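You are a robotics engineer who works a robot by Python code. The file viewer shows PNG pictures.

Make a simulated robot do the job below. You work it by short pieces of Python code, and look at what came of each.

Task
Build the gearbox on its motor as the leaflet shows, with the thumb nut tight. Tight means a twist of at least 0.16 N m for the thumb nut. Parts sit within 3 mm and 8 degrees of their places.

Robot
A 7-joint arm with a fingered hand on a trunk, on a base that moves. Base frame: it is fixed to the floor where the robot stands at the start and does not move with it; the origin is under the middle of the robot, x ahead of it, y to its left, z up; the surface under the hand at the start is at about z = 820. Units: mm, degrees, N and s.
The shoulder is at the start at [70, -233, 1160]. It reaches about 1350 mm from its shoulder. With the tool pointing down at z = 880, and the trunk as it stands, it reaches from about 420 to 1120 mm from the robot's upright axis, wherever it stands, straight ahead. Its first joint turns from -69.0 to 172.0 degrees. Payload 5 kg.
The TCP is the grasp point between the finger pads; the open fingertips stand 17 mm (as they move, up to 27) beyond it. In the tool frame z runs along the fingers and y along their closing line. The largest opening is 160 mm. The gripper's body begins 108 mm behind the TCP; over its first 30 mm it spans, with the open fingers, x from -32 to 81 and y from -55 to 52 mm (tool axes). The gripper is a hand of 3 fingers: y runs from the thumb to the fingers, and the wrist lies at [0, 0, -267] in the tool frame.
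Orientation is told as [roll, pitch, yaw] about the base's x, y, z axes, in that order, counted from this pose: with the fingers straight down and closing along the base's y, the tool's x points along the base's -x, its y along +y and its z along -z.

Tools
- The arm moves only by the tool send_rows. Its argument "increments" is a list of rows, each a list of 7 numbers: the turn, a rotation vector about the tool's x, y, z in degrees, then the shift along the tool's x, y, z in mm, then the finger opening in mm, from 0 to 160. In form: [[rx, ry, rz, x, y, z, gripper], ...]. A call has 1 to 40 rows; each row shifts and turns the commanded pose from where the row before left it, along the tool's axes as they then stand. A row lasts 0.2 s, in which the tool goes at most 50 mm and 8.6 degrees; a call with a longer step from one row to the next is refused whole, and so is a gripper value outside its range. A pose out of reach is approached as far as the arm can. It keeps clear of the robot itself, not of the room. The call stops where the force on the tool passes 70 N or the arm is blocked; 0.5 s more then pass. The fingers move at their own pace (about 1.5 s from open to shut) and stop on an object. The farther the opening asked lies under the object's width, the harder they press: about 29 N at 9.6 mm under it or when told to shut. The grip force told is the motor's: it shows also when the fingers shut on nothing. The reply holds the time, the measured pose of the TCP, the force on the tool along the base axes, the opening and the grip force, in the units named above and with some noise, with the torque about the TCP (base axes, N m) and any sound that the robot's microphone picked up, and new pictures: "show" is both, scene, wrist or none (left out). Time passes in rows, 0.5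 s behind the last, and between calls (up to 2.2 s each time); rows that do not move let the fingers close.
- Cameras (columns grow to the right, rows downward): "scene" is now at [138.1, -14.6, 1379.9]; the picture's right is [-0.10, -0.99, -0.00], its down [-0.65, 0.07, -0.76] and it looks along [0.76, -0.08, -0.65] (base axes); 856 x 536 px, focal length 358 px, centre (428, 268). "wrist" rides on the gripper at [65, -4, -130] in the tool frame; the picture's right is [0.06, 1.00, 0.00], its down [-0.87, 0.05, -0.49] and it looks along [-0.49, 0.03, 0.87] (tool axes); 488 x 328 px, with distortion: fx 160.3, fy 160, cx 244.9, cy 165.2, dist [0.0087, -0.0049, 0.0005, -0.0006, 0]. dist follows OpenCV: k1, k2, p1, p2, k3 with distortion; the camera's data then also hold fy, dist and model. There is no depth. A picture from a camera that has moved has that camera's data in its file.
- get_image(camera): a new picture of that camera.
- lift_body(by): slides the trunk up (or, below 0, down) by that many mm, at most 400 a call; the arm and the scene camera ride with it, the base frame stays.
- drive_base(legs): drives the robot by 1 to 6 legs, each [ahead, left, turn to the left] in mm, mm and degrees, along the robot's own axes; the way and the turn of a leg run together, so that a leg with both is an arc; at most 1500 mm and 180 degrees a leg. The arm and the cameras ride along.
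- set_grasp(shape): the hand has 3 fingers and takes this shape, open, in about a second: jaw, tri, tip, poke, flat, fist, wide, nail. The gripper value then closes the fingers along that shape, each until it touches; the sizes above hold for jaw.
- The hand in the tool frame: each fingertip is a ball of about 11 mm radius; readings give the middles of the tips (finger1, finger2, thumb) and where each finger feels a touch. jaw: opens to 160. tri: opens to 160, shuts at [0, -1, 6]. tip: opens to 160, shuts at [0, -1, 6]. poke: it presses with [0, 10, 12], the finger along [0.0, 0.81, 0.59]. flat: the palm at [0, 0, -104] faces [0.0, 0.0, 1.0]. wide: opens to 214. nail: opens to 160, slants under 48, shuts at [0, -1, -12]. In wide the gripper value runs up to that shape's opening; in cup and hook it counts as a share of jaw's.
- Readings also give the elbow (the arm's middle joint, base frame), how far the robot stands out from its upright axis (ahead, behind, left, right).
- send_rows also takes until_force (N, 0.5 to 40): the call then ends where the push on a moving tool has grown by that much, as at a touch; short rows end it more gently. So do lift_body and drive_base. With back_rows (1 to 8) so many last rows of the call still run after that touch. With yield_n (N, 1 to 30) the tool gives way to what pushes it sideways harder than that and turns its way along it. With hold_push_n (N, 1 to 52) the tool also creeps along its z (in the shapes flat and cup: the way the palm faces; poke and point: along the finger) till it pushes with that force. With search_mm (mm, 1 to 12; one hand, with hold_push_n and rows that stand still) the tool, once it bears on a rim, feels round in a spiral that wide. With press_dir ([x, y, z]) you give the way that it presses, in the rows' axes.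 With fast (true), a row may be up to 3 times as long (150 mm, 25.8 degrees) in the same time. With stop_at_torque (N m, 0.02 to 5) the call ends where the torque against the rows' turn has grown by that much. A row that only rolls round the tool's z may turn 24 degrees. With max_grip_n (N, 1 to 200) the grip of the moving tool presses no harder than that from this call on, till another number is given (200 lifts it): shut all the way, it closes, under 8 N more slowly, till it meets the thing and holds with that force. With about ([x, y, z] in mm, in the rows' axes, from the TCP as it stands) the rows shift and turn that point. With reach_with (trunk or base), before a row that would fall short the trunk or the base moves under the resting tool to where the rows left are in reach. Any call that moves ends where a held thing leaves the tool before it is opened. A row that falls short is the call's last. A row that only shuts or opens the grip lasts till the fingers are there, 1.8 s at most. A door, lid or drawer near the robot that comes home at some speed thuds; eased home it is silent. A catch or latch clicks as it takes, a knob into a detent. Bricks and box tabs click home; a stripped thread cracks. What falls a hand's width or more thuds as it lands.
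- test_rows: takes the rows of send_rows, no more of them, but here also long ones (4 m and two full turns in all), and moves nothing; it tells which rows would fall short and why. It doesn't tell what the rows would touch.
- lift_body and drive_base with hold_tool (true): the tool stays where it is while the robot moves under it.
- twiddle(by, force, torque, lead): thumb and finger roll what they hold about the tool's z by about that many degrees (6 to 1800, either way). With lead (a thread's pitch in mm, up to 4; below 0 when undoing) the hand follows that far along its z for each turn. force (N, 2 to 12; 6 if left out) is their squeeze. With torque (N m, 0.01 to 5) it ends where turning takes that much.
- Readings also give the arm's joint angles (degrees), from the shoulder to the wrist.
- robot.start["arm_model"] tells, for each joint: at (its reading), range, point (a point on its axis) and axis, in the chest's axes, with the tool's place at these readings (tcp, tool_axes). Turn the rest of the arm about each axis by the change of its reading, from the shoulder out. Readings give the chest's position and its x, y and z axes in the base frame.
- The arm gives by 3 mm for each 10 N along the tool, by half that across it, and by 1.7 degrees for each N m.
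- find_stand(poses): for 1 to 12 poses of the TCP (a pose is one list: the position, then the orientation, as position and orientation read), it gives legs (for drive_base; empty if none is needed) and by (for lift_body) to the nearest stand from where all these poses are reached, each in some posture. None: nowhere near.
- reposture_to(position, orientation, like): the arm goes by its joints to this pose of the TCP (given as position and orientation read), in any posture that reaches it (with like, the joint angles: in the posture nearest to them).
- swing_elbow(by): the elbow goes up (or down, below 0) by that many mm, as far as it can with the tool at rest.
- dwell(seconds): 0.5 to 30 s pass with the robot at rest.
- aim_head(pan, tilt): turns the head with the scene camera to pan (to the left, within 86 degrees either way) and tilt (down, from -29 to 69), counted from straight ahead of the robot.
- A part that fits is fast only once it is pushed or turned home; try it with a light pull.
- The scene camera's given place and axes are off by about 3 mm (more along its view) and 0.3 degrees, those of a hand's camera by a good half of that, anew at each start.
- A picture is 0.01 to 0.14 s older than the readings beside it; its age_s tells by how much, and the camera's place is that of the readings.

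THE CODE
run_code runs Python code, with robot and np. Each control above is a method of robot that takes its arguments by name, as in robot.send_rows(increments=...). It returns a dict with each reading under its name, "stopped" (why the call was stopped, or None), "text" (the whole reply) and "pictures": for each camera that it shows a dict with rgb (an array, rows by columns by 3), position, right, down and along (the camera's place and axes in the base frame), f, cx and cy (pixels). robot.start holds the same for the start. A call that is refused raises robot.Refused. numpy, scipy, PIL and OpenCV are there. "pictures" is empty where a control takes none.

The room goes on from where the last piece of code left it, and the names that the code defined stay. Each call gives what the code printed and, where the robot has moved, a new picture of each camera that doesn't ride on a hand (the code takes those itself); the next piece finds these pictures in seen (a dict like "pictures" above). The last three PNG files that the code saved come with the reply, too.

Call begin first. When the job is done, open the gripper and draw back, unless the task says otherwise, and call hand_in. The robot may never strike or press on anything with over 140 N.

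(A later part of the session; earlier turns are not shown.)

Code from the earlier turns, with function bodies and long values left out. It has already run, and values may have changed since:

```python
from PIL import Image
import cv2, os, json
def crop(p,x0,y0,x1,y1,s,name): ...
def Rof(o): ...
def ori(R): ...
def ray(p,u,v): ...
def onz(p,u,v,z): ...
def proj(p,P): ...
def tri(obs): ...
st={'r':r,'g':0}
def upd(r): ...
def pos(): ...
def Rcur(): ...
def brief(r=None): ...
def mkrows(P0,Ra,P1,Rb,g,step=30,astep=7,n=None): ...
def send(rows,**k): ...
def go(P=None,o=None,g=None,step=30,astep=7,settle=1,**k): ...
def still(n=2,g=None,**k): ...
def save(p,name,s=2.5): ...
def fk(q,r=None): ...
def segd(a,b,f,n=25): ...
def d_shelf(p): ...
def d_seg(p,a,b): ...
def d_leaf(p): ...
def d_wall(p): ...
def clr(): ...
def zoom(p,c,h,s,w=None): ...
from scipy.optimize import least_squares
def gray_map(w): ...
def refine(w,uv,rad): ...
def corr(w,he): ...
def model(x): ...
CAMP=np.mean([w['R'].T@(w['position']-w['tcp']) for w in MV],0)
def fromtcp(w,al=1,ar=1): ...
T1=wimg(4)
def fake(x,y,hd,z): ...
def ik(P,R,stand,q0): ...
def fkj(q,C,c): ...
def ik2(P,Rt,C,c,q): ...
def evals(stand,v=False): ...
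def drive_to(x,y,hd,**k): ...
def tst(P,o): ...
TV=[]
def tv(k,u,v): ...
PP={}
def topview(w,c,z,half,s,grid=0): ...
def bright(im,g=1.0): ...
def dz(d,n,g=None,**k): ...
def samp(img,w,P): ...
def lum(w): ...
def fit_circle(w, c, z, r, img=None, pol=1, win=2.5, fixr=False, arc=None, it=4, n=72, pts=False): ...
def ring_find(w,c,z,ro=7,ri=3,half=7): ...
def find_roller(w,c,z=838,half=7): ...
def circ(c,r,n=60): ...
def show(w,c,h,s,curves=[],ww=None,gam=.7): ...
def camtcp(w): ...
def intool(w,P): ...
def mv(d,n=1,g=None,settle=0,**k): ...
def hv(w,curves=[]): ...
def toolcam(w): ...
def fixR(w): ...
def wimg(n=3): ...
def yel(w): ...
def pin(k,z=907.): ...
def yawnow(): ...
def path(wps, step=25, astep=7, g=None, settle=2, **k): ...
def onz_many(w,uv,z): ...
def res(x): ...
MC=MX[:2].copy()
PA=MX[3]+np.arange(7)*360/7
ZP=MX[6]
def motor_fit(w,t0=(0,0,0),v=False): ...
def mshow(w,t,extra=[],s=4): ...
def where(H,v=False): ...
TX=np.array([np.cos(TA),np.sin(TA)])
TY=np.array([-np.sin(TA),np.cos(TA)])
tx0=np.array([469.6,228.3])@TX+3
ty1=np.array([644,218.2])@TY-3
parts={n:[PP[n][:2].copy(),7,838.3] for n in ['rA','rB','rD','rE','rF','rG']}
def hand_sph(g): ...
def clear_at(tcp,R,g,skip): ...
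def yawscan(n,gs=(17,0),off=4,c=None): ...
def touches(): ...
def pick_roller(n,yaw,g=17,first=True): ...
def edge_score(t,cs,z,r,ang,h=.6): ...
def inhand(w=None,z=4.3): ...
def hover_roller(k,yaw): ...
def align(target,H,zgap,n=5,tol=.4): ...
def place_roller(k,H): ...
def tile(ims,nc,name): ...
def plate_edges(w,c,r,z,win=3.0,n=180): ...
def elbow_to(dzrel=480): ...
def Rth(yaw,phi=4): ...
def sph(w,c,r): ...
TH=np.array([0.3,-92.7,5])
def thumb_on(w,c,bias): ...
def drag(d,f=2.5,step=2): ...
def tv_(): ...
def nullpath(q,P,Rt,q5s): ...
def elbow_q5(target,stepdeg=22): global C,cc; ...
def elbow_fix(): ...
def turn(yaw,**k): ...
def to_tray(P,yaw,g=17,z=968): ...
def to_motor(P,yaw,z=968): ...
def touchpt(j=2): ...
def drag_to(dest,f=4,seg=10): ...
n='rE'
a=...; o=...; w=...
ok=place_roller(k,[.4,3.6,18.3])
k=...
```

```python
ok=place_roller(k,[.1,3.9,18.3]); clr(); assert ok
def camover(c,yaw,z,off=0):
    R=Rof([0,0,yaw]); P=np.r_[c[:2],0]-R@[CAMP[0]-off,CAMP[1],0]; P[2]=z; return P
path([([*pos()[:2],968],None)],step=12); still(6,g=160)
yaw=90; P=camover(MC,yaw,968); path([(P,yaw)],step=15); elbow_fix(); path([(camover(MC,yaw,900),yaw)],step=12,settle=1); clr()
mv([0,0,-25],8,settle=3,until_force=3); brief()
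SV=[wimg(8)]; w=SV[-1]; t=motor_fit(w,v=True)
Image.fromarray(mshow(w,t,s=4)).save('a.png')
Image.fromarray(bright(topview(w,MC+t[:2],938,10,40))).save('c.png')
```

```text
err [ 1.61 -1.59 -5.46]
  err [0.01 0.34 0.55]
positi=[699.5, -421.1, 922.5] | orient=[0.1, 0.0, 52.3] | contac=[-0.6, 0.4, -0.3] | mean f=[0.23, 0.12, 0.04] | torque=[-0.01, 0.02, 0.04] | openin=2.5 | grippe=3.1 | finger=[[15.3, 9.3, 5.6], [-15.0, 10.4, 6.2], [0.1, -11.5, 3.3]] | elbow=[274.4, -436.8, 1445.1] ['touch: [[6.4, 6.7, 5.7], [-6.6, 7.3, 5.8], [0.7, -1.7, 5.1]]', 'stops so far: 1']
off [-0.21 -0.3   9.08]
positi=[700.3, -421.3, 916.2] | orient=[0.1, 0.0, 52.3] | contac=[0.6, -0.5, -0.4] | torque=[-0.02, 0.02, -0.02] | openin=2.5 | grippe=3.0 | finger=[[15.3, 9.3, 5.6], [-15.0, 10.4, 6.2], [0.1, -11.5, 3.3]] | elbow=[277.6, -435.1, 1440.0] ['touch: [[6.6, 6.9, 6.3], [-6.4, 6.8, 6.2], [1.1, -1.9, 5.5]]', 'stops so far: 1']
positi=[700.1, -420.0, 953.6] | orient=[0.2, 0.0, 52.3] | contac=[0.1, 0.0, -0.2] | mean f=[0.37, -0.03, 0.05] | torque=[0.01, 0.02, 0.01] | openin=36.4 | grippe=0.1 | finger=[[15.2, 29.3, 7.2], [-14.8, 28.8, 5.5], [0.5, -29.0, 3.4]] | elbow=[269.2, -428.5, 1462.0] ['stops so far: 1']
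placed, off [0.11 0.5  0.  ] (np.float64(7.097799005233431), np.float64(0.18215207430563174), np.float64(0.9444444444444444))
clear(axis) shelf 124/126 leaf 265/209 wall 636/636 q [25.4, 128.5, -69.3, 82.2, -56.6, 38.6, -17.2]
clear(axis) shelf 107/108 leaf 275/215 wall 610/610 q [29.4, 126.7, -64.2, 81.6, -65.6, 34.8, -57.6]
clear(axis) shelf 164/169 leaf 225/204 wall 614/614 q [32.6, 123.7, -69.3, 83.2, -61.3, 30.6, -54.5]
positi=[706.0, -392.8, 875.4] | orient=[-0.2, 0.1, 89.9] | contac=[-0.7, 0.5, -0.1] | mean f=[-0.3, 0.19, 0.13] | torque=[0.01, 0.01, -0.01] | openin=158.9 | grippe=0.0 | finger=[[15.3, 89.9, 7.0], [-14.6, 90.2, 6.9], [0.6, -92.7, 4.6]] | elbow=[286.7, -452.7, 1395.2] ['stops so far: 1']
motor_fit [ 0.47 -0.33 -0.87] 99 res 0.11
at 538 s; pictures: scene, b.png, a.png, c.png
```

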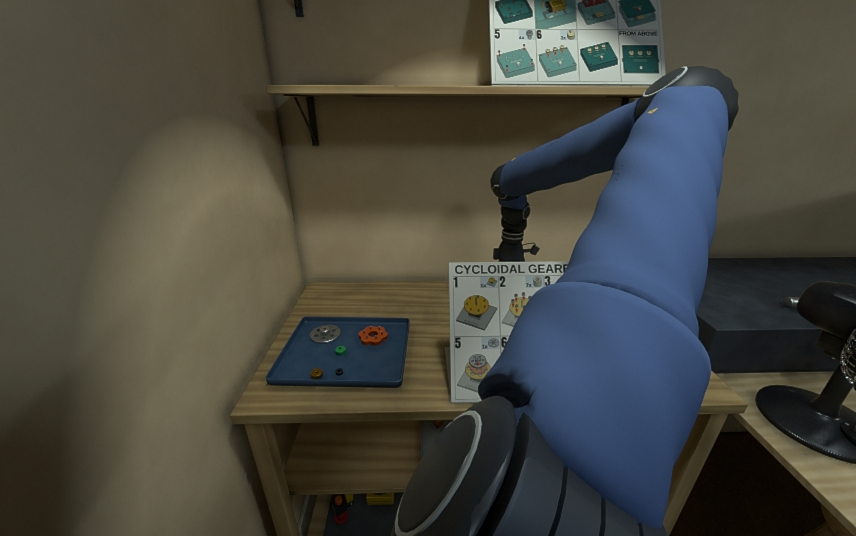

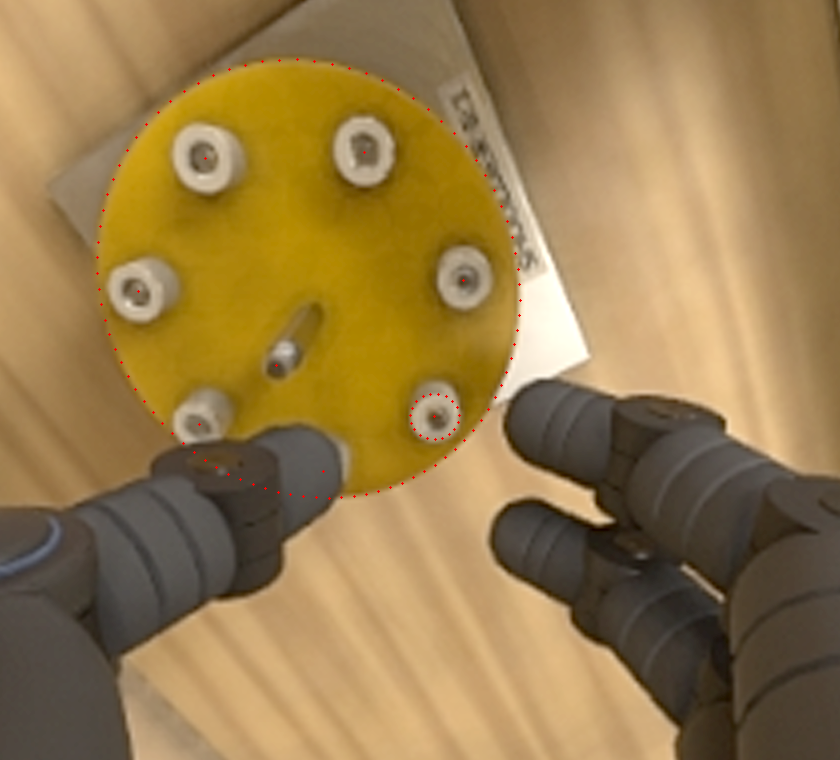

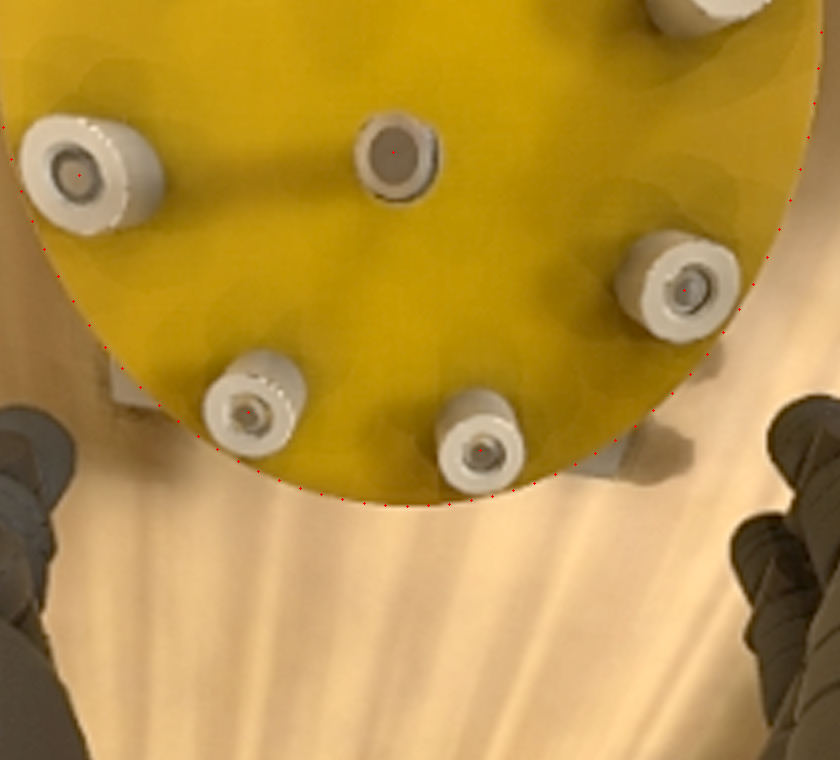

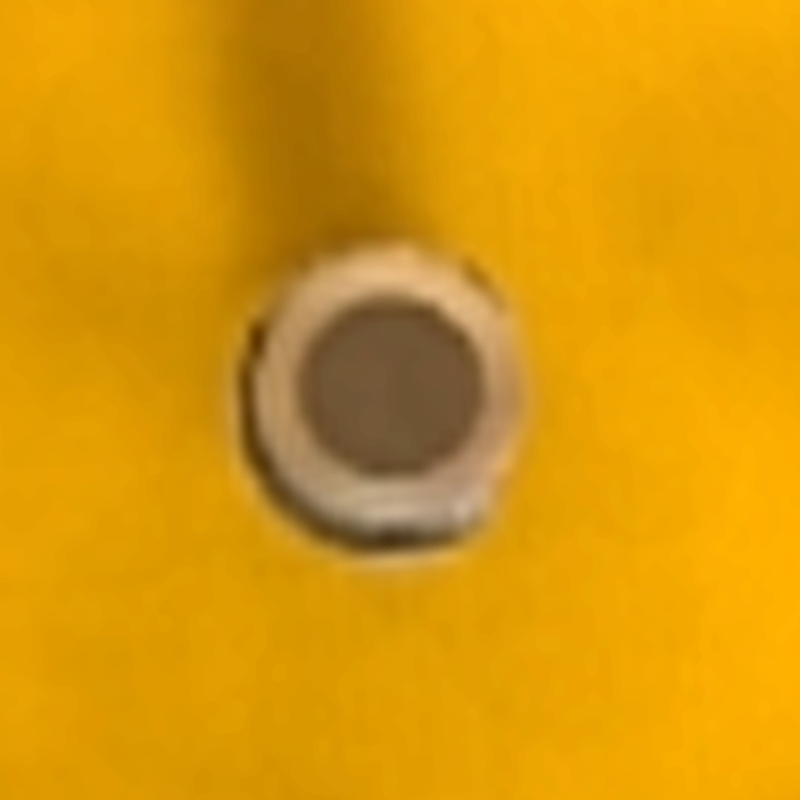

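```python
ims=[]
for yaw,off in [(90,32),(90,62),(60,50),(120,50)]:
    path([(camover(MC,yaw,875,off),yaw)],step=8,astep=5,settle=3); w=wimg(8); w['t']=motor_fit(w,v=True); SV.append(w)
    ims.append(show(w,np.r_[MC,926]+w['t'],40,11,ww=18,gam=.9))
clr(); tile(ims,4,'a.png')
```

```text
motor_fit [ 0.67 -0.34  0.33] 150 res 0.10
motor_fit [0.99 0.18 0.92] 139 res 0.10
motor_fit [-0.71 -0.68 -0.4 ] 145 res 0.10
motor_fit [ 0.78  0.13 -0.03] 133 res 0.10
clear(axis) shelf 187/200 leaf 206/198 wall 665/665 q [28.9, 124.8, -76.7, 82.0, -51.1, 34.8, -83.9]
at 547 s; pictures: scene, a.png
```

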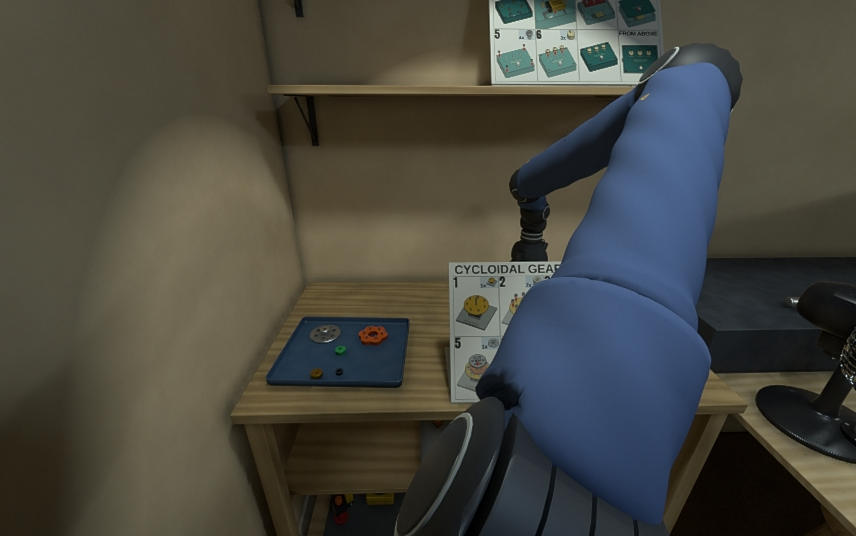

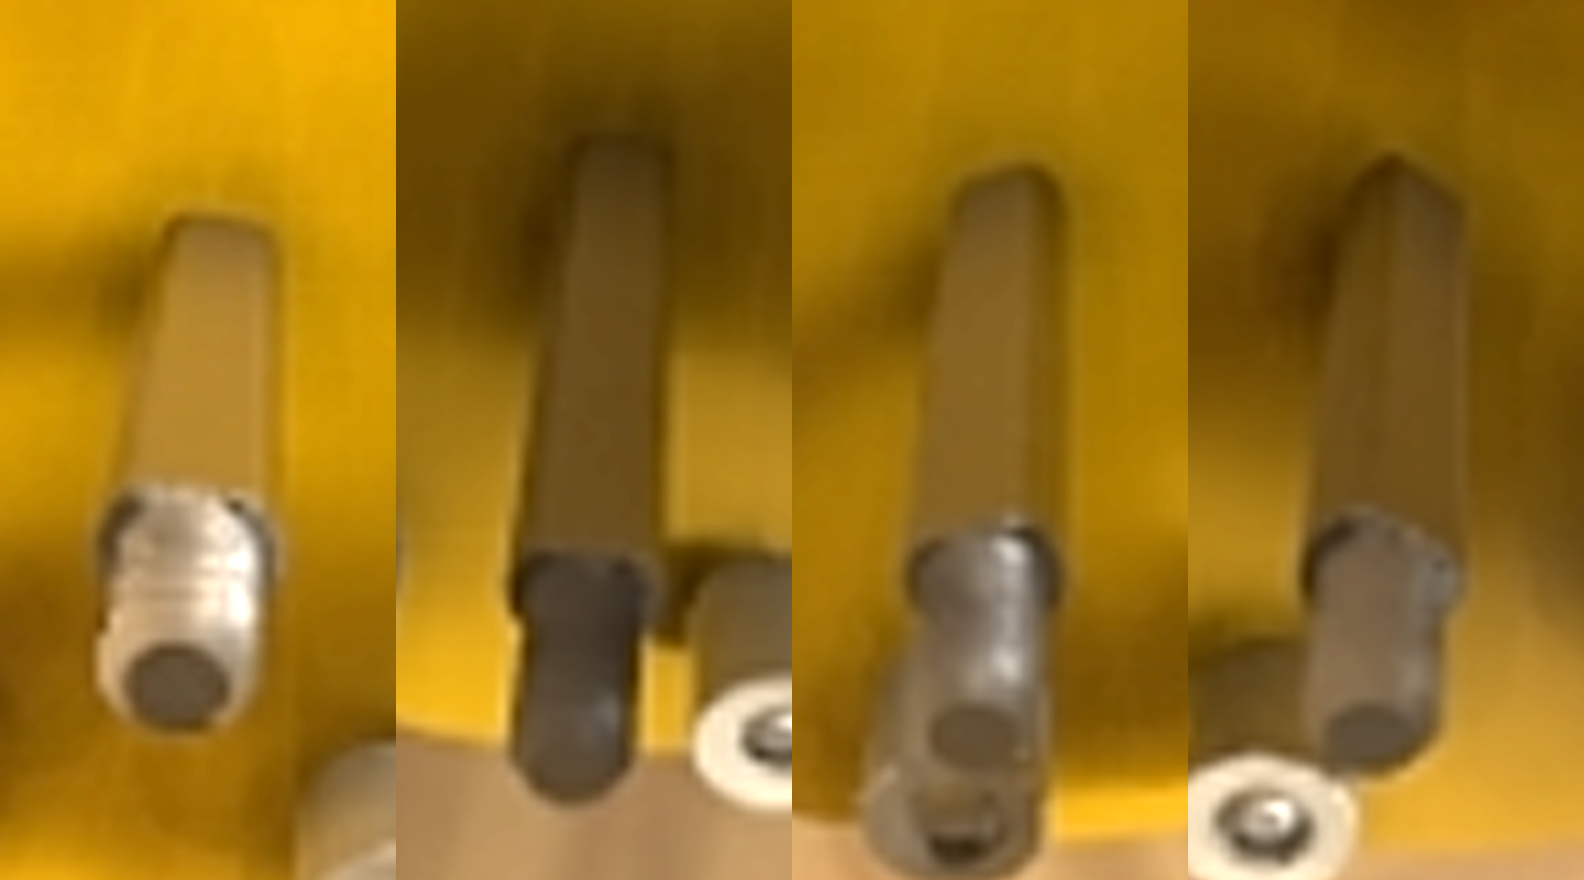

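```python
def vprofile(w,phi):
    # horizontal profile across the shaft, on the plane of the flat (2.9 from the axis), averaged over height
    n=np.array([np.cos(np.radians(phi)),np.sin(np.radians(phi))]); u=np.array([-n[1],n[0]]); s=np.arange(-7,7.01,.05); z=np.arange(890,952,.1)
    XY=MC+w['t'][:2]+2.9*n+s[:,None]*u
    P=np.concatenate([np.broadcast_to(XY[None],(len(z),len(s),2)),np.broadcast_to((z+w['t'][2])[::-1,None,None],(len(z),len(s),1))],2)
    uv=proj(w,P.reshape(-1,3)).reshape(len(z),len(s),2).astype(np.float32)
    im=cv2.remap(w['f32'],uv[...,0],uv[...,1],cv2.INTER_CUBIC); im=np.clip(im/np.percentile(im,99)*255,0,255).astype(np.uint8)
    im=cv2.resize(im,(im.shape[1],int(im.shape[0]*1.5)))
    for sv in (-4,-2,0,2,4): im[::6,int((sv+7)/.05)]=(0,255,255)
    for zv in (895,935,940): im[int((952-zv)*15),::6]=(0,255,255)
    return im
tile([vprofile(w,-90) for w in SV[1:]],4,'a.png')
tile([bright(topview(w,MC+w['t'][:2],ZP+w['t'][2],8,25,4)) for w in SV[1:]]+[bright(topview(w,MC+w['t'][:2],937+w['t'][2],8,25,4)) for w in SV[1:]],4,'b.png')
```

```text
at 547 s; pictures: a.png, b.png
```

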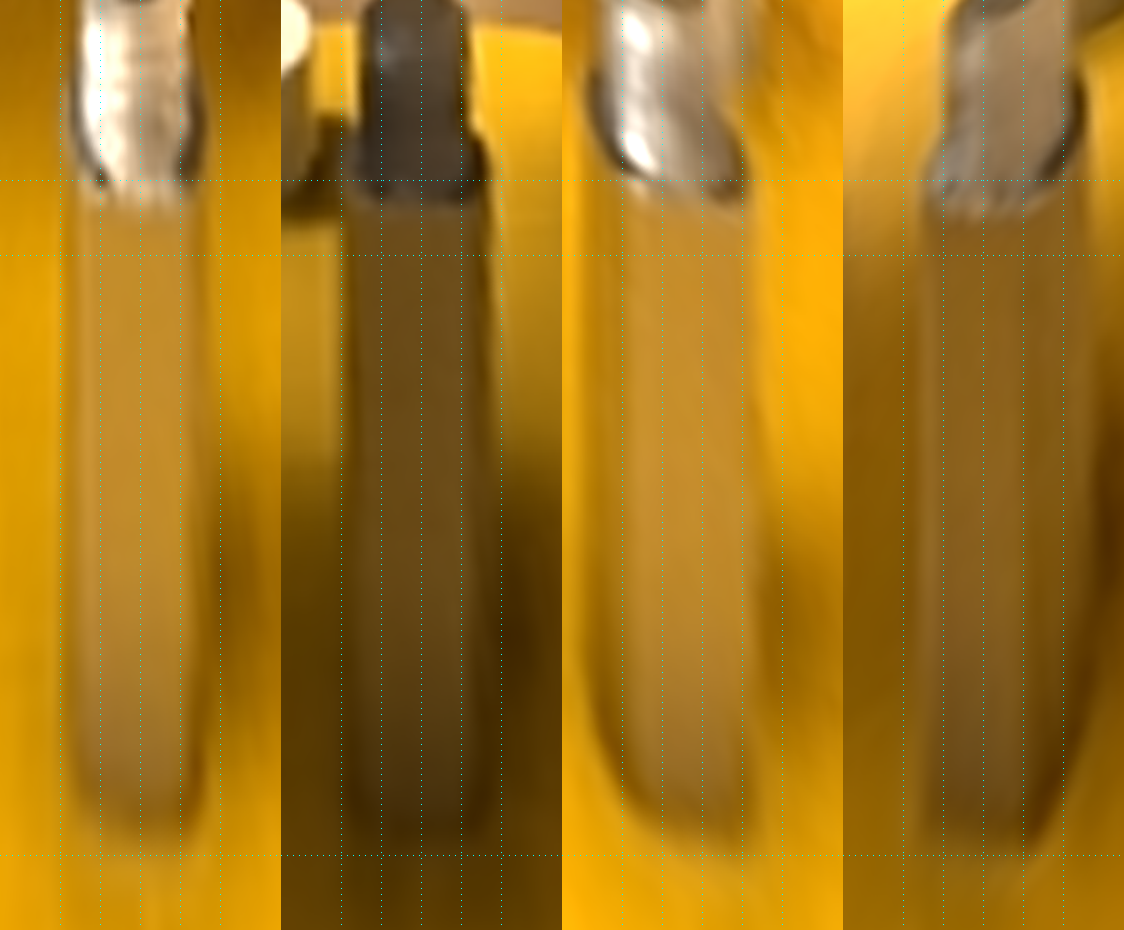

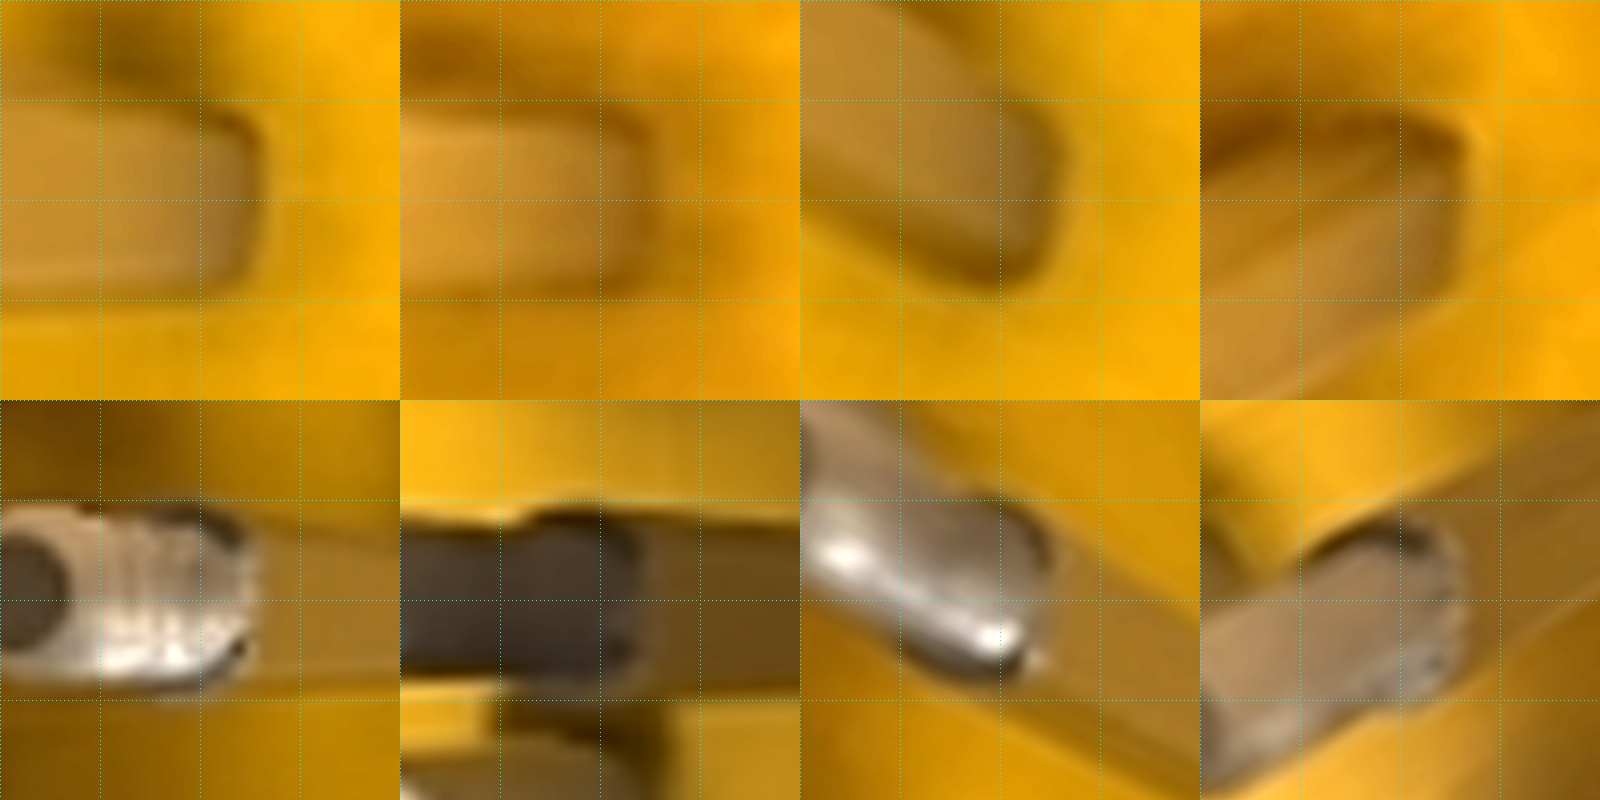

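```python
FLAT=PA[5]-360; print(FLAT); ZS=938.3
path([([*pos()[:2],968],None)],step=12,settle=0)
c=PP['cam'].copy(); P=camover(c,90,870,10)
print(P); to_tray([P[0],P[1]-20,880],90,g=100); go([P[0],P[1]-20,868],[0,0,90],step=8,settle=3); clr()
w=wimg(8)
def grn(w):
    f=w['f32']; return f[...,1]-.5*(f[...,0]+f[...,2])
def find_cam(w,c,z):
    g=grn(w); o=fit_circle(w,c,z,13,img=w['f32'][...,1],win=3); return o
o=find_cam(w,c,835); print(o)
h=fit_circle(w,o[0]+[4,1.3,0],835,4,img=w['f32'][...,1],pol=-1,win=2,pts=True); print(h[:4],h[0]-o[0])
CV=[w]
tile([bright(topview(w,o[0],835,16,25,4)),show(w,(245,120),80,5,ww=80)],2,'a.png')
```

```text
-96.27119447630201
[561.31 143.71 870.  ]
clear(axis) shelf 277/290 leaf 249/297 wall 159/157 q [-14.1, 115.3, -2.0, 108.3, -65.7, 17.6, -3.1]
(array([566.24,  87.78, 835.  ]), np.float64(12.450773379704641), np.float64(0.09394985043684478), np.float64(1.0))
(array([569.22,  89.16, 835.  ]), np.float64(4.033184235752957), np.float64(0.10299779560197608), np.float64(1.0)) [2.99 1.38 0.  ]
at 559 s; pictures: scene, a.png
```

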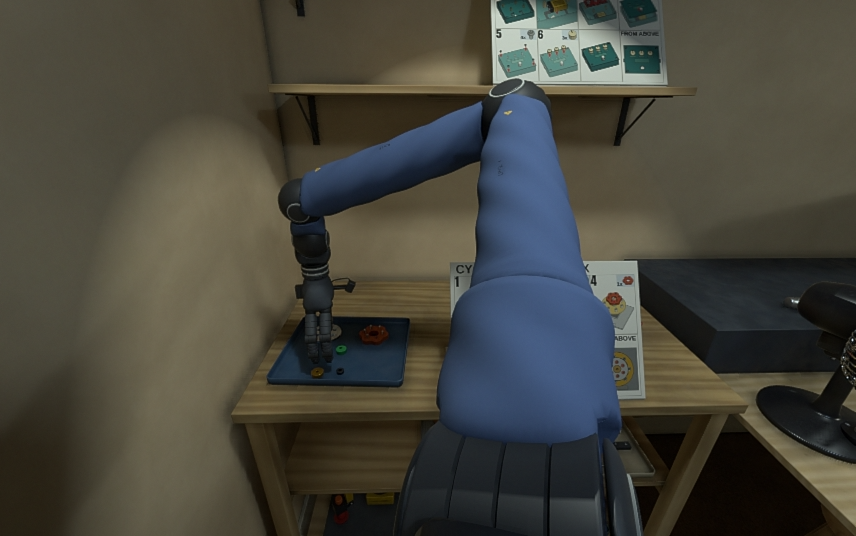

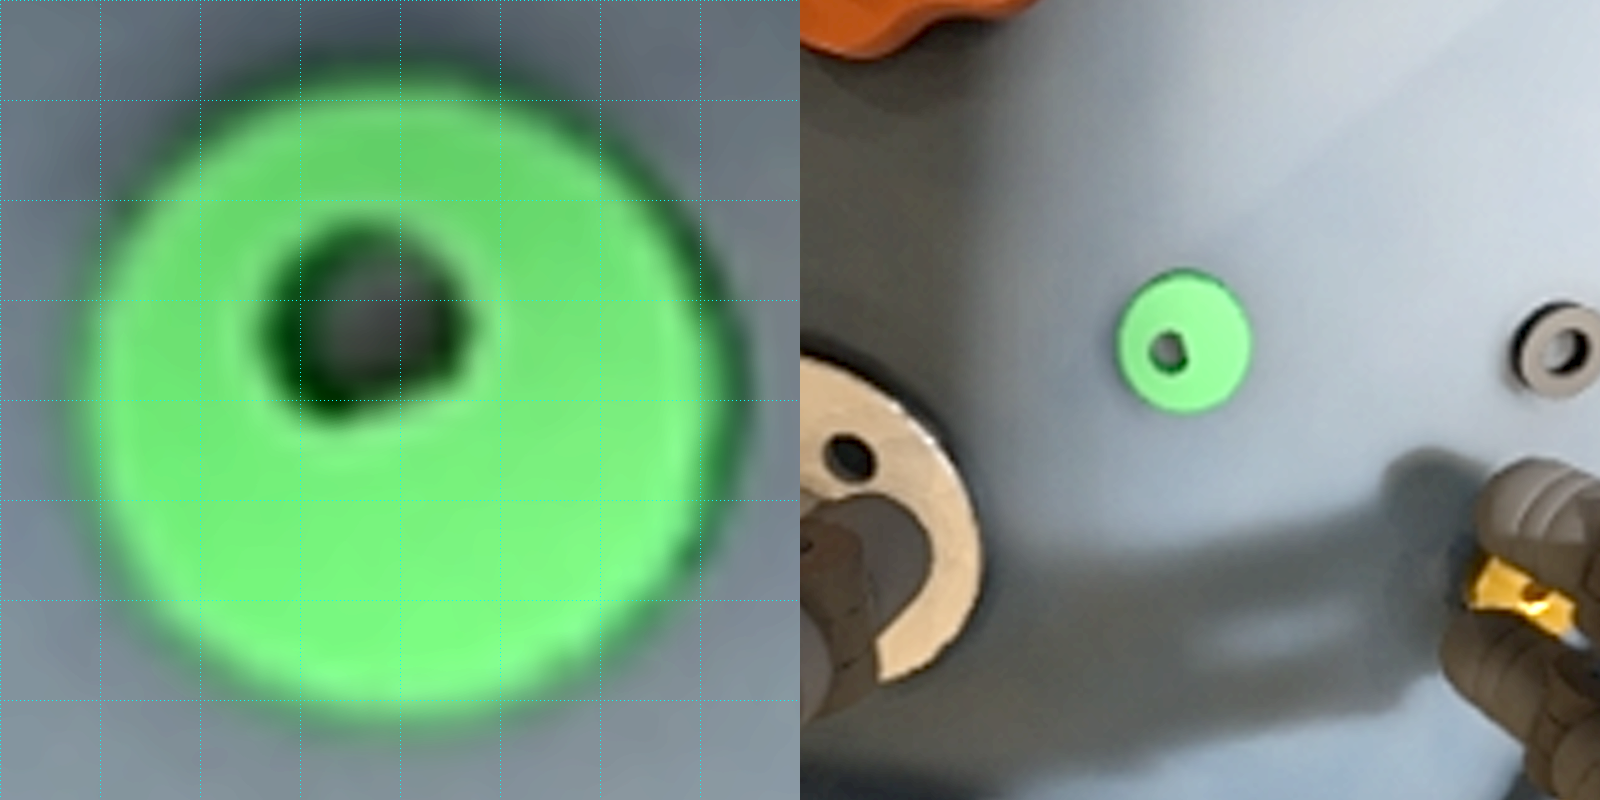

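```python
parts['cam'][0]=o[0][:2]
allv=[T1]+TV+CV
def multi(n,z0,r,img,views,pol=1,win=2.5):
    ob=[]
    for w in views:
        o=fit_circle(w,PP[n],z0,r,img=img(w),win=win,pol=pol); print('  ',o)
        if o[2]<.25: ob.append((w,*proj(w,o[0])))
    X,e=tri(ob); print(n,X,np.abs(e).max()); return X
X=multi('cam',836,12.5,lambda w:w['f32'][...,1],[T1,TV[0],TV[1],TV[2],CV[0]])
ims=[show(w,X,22,10,[circ(np.r_[X[:2],836.3],13,30),circ(np.r_[X[:2],824.3],13,30)]) for w in (T1,TV[2])]
w=TV[3]; ims.append(show(w,PP['nut'],22,10,[circ(np.r_[PP['nut'][:2],838.3],14,30),circ(np.r_[PP['nut'][:2],824.3],14,30)]))
w=TV[3]; ims.append(show(w,PP['sp'],22,10,[circ(np.r_[PP['sp'][:2],830.3],9,30),circ(np.r_[PP['sp'][:2],824.3],9,30)]))
w=TV[2]; ims.append(show(w,PP['disc'],31,7,[circ(np.r_[PP['disc'][:2],836.3],13.3,30),circ(np.r_[PP['disc'][:2],824.3],13.3,30)]))
w=TV[2]; ims.append(show(w,PP['hub']-[0,0,10],31,7,[circ(np.r_[PP['hub'][:2],845.3],12,30),circ(np.r_[PP['hub'][:2],829.3],12,30),circ(np.r_[PP['hub'][:2],829.3],41,60)]))
tile(ims,3,'a.png')
```

```text
(array([566.33,  87.85, 836.  ]), np.float64(12.774970818024219), np.float64(0.10403891548710575), np.float64(1.0))
   (array([565.82,  87.29, 836.  ]), np.float64(12.647144775611768), np.float64(0.09642243418149299), np.float64(1.0))
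   (array([566.6 ,  88.62, 836.  ]), np.float64(12.615887820039532), np.float64(0.08650189670507125), np.float64(1.0))
   (array([565.53,  87.59, 836.  ]), np.float64(13.07077300733566), np.float64(0.1949146824945549), np.float64(1.0))
   (array([566.23,  87.6 , 836.  ]), np.float64(12.374003533939085), np.float64(0.09776303594757518), np.float64(1.0))
cam [566.27  87.91 835.29] 0.58
at 559 s; pictures: a.png
```

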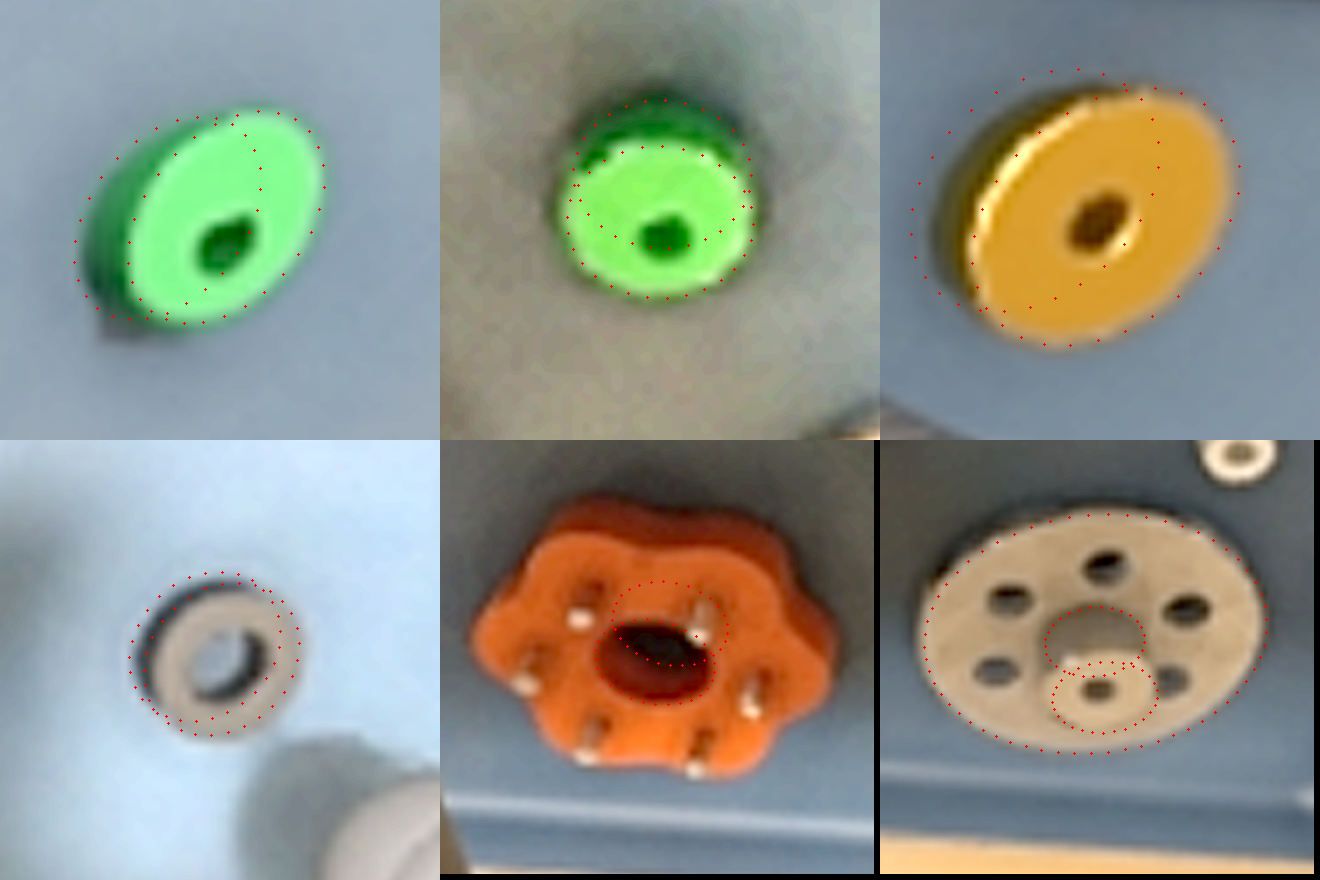

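```python
path([([520,20,885],60)],g=40); turn(-30); path([([515,20,870],-30)])
upd(robot.set_grasp(shape='nail')); still(8,g=36); brief()
go([515,20,850],[0,0,-30],settle=2); brief()
r=mv([0,0,-30],30,until_force=2); brief(); still(4,hold_push_n=3); brief(); print(pos()[2]-np.array(st['r']['fingertips'])[:,2]-824.3)
a=show(wimg(3),(245,160),50,5,ww=90)
still(3,g=22,hold_push_n=3); still(4,hold_push_n=3); brief(); print(pos()[2]-np.array(st['r']['fingertips'])[:,2]-824.3)
b=show(wimg(3),(245,160),50,5,ww=90)
still(3,g=10,hold_push_n=3); still(4,hold_push_n=3); brief(); print(pos()[2]-np.array(st['r']['fingertips'])[:,2]-824.3)
c_=show(wimg(3),(245,160),50,5,ww=90)
mv([0,0,25],5); tile([a,b,c_],2,'a.png')
```

```text
positi=[515.1, 20.0, 871.0] | orient=[0.2, 0.3, -29.8] | contac=[0.2, 0.3, 0.3] | mean f=[-0.08, -0.22, 0.0] | torque=[0.0, 0.02, 0.01] | openin=35.7 | grippe=0.0 | finger=[[15.5, 28.5, -10.7], [-15.3, 28.1, -10.7], [-0.4, -30.1, -13.1]] | elbow=[370.1, -368.6, 1363.2] ['stops so far: 1']
positi=[514.0, 19.3, 850.8] | orient=[-0.1, -0.3, -29.8] | contac=[-0.5, -0.4, -0.3] | mean f=[0.11, -0.21, -0.08] | torque=[0.01, 0.01, -0.01] | openin=35.7 | grippe=0.0 | finger=[[15.5, 28.5, -10.7], [-15.3, 28.1, -10.7], [-0.4, -30.1, -13.1]] | elbow=[378.1, -364.1, 1355.5] ['stops so far: 1']
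positi=[515.5, 18.9, 822.7] | orient=[-0.1, -0.3, -29.8] | contac=[0.6, 0.5, 0.0] | torque=[0.0, -0.03, 0.04] | openin=35.7 | grippe=0.0 | finger=[[14.5, 29.1, -11.4], [-15.3, 28.1, -10.7], [-0.4, -30.1, -13.1]] | elbow=[387.6, -363.4, 1337.9] | stoppe=stopped in row 29: the force on the tool changed by as much as was asked; the commanded pose now lies on the row's line, as far along as the tool got ['stops so far: 1', "stopped in row 29: the force on the tool changed by as much as was asked; the commanded pose now lies on the row's line, as far along as the tool got"]
positi=[515.3, 20.1, 822.2] | orient=[-0.1, -0.3, -29.8] | contac=[0.5, 0.9, 1.7] | mean f=[-0.16, 0.03, 1.75] | torque=[0.02, 0.0, -0.03] | openin=36.0 | grippe=0.0 | finger=[[14.5, 29.1, -11.4], [-14.7, 28.0, -11.9], [-0.4, -30.1, -13.1]] | elbow=[385.3, -359.5, 1340.3] ['touch: [[19.0, 21.7, -0.9], [-10.3, 22.1, -1.6], [-0.5, -30.6, -0.8]]', 'stops so far: 1']
[ 9.3  9.8 11. ]
positi=[515.3, 18.7, 822.0] | orient=[-0.1, -0.3, -29.8] | contac=[-1.3, -1.2, 3.3] | torque=[0.0, -0.02, 0.02] | openin=22.1 | grippe=0.0 | finger=[[14.4, 20.7, -12.6], [-15.7, 21.3, -11.4], [0.6, -22.7, -12.3]] | elbow=[387.4, -360.2, 1337.7] | stoppe=stopped in row 1: the held thing left the tool; the commanded pose is now the measured one ['touch: [[16.8, 18.7, -1.0], [-13.0, 18.6, -1.1], [-0.2, -23.2, -0.7]]', 'stops so far: 1', 'stopped in row 1: the held thing left the tool; the commanded pose is now the measured one']
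[10.3  9.1 10. ]
positi=[515.7, 18.8, 821.9] | orient=[-0.1, -0.3, -29.8] | contac=[-0.8, 0.6, 2.4] | mean f=[-0.28, -0.3, 3.01] | torque=[0.02, 0.03, -0.02] | openin=10.1 | grippe=0.0 | finger=[[14.9, 15.7, -12.6], [-14.7, 15.5, -12.5], [-0.1, -17.2, -13.0]] | elbow=[387.4, -360.2, 1337.7] ['touch: [[15.2, 15.0, -1.9], -, [1.0, -17.1, -2.0]]', 'stops so far: 1']
[10.2 10.1 10.6]
at 584 s; pictures: scene, a.png
```

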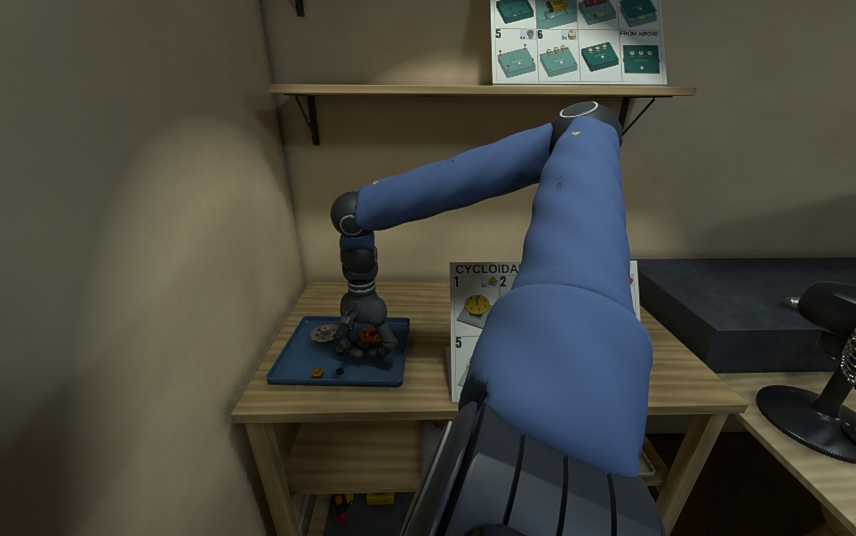

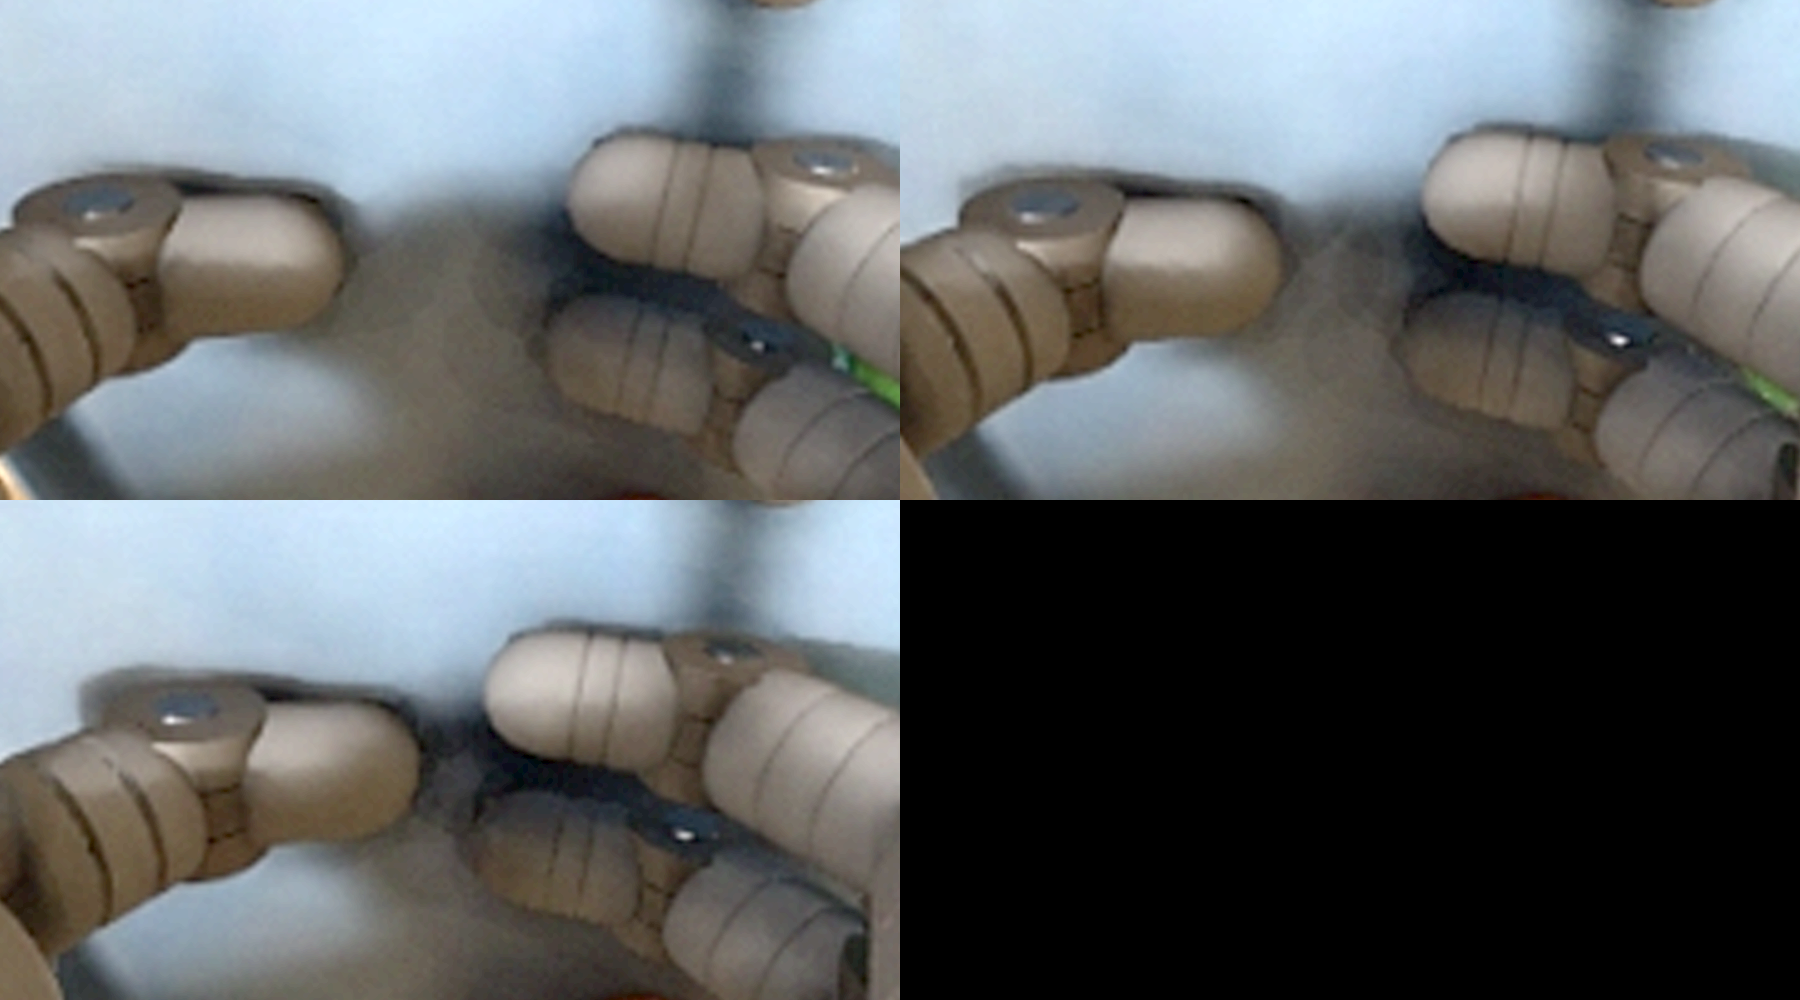

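```python
yaw=-10; R=Rof([0,0,yaw]); c=np.r_[parts['cam'][0],835.5]; P=c-R@[0,2.4,0]; P[2]=852
path([([*pos()[:2],858],None),([P[0],P[1],858],yaw),(P,yaw)],g=30,step=12,settle=3)
w=wimg(4); o=find_cam(w,c,835.5); t=intool(w,o[0]); print(o,t)
d=w['R']@np.array([t[0]-.3,t[1]-2.4,0]); mv([d[0],d[1],-12],3,settle=1)
r=mv([0,0,-22],22,until_force=2); brief(); still(4,hold_push_n=3); brief()
def cam_in(w,z,c0=(0.3,2.4)):
    t=toolcam(w); G=t['f32'][...,1]-.5*t['f32'][...,0]
    o=fit_circle(t,c0,z,12.5,img=G,win=2.5); return t,o
w=wimg(4); t,o=cam_in(w,-12.5); print(o)
Image.fromarray(show(t,o[0],50,6,[circ(o[0],o[1],40)],ww=100)).save('a.png')
```

```text
(array([566.36,  88.67, 835.5 ]), np.float64(12.887005310586689), np.float64(0.09882514999156111), np.float64(1.0)) [-0.49  2.56 17.61]
positi=[567.2, 85.0, 823.8] | orient=[0.1, -0.2, -10.4] | contac=[1.2, 1.0, 0.9] | torque=[0.04, 0.02, 0.01] | openin=29.8 | grippe=0.0 | finger=[[14.8, 25.4, -11.3], [-14.6, 24.7, -12.1], [-0.6, -27.2, -13.6]] | elbow=[420.4, -293.7, 1339.0] | stoppe=stopped in row 20: the force on the tool changed by as much as was asked; the commanded pose now lies on the row's line, as far along as the tool got ['touch: [[18.0, 19.2, 0.0], -, -]', 'stops so far: 1', "stopped in row 20: the force on the tool changed by as much as was asked; the commanded pose now lies on the row's line, as far along as the tool got"]
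positi=[567.4, 85.1, 823.5] | orient=[0.1, -0.2, -10.2] | contac=[-0.1, 0.3, 4.1] | mean f=[-0.52, 0.15, 2.4] | torque=[-0.01, -0.01, 0.02] | openin=30.0 | grippe=0.1 | finger=[[14.8, 25.4, -11.3], [-14.6, 24.7, -12.1], [0.4, -26.1, -13.0]] | elbow=[422.1, -293.4, 1341.3] ['touch: [[18.5, 18.8, -0.4], -, [0.3, -27.1, -0.9]]', 'stops so far: 1']
(array([ -0.04,   2.18, -12.5 ]), np.float64(12.884075812627405), np.float64(0.09910513308317093), np.float64(1.0))
at 593 s; pictures: scene, a.png
```

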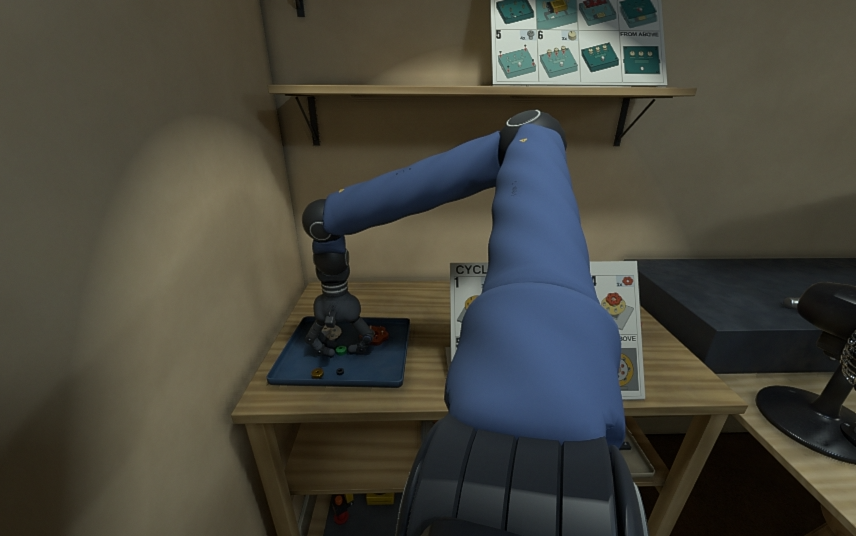

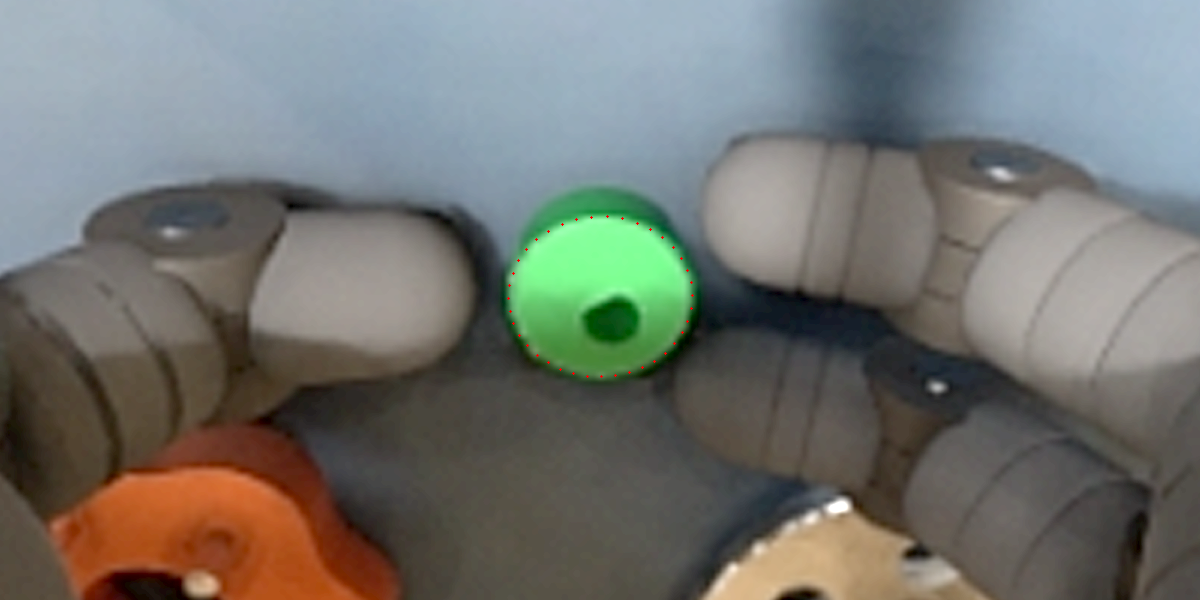

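```python
def dshape(c,phi,r=4.2,f=2.9,n=48):
    th=np.linspace(0,2*np.pi,n,endpoint=False); rr=np.minimum(r,np.where(np.cos(th-np.radians(phi))>.1,f/np.maximum(np.cos(th-np.radians(phi)),.1),99))
    return np.stack([c[0]+rr*np.cos(th),c[1]+rr*np.sin(th),np.full(n,c[2])],1)
def fit_d(t,c,z,phi):
    G=t['f32'][...,1]; h=fit_circle(t,c,z,3.9,img=G,pol=-1,win=2.2,pts=True,n=90,it=2); E=h[4]
    def f(x):
        v=E-x[:2]; n=np.array([np.cos(np.radians(x[2])),np.sin(np.radians(x[2]))]); return np.maximum(np.linalg.norm(v,axis=1)-x[3],v@n-x[4])
    s=least_squares(f,[*h[0][:2],phi,4.2,2.9],loss='cauchy',f_scale=.15); return s.x,np.median(np.abs(s.fun))
def cam_state(w,z=-12.5,phi=-30,c0=(0.3,2.4)):
    t,o=cam_in(w,z,c0); ph=np.radians(phi); x,q=fit_d(t,o[0][:2]-3*np.array([np.cos(ph),np.sin(ph)]),z,phi); v=o[0][:2]-x[:2]
    print('cam',o,'hole',x,'%.2f'%q,'ecc %.2f dir %.1f'%(np.linalg.norm(v),np.degrees(np.arctan2(v[1],v[0]))))
    return x,o,show(t,o[0],24,12,[circ(o[0],o[1],40),circ(o[0]+[0,0,11.5],13,40),dshape(np.r_[x[:2],z],x[2],x[3],x[4],24)])
x,o,a=cam_state(wimg(6))
still(2,g=0,max_grip_n=4,hold_push_n=3); still(5,hold_push_n=3); brief()
x,o,b=cam_state(wimg(6))
mv([0,0,12],6,settle=4); brief()
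x,o,c_=cam_state(wimg(6)); tile([a,b,c_],3,'a.png')
```

```text
cam (array([ -0.06,   2.18, -12.5 ]), np.float64(12.894906645770043), np.float64(0.1017603782437222), np.float64(1.0)) hole [ -3.08   4.   -32.92   4.07   3.17] 0.04 ecc 3.52 dir -31.1
positi=[567.5, 85.9, 822.4] | orient=[0.0, -0.2, -10.4] | contac=[0.1, -0.1, 3.1] | mean f=[0.19, 0.21, 2.41] | torque=[0.03, 0.04, -0.01] | openin=17.9 | grippe=4.4 | finger=[[15.4, 18.5, -12.0], [-15.0, 18.3, -12.2], [0.3, -21.3, -14.1]] | elbow=[419.3, -289.9, 1337.4] ['touch: [[11.7, 14.6, -5.3], [-11.1, 12.6, -7.4], [0.1, -12.7, -12.0]]', 'stops so far: 1']
cam (array([  0.19,   1.21, -12.5 ]), np.float64(12.808452417682835), np.float64(0.19139947432269544), np.float64(1.0)) hole [ -2.88   3.   -32.77   4.12   3.19] 0.06 ecc 3.55 dir -30.4
positi=[567.8, 83.8, 832.2] | orient=[-0.1, -0.2, -10.4] | contac=[-1.0, 0.1, -0.2] | mean f=[-0.03, -0.17, 0.19] | torque=[-0.04, 0.01, 0.02] | openin=17.4 | grippe=4.2 | finger=[[15.4, 18.5, -12.0], [-15.0, 18.3, -12.2], [0.3, -21.3, -14.1]] | elbow=[417.4, -292.0, 1346.6] ['touch: [[8.7, 10.9, -9.7], [-7.4, 11.3, -10.0], [-0.4, -11.4, -14.2]]', 'stops so far: 1']
cam (array([  0.34,   1.28, -12.5 ]), np.float64(12.768628966114983), np.float64(0.19750958326848966), np.float64(1.0)) hole [ -2.76   3.13 -34.28   4.09   3.25] 0.05 ecc 3.61 dir -30.8
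at 598 s; pictures: scene, a.png
```

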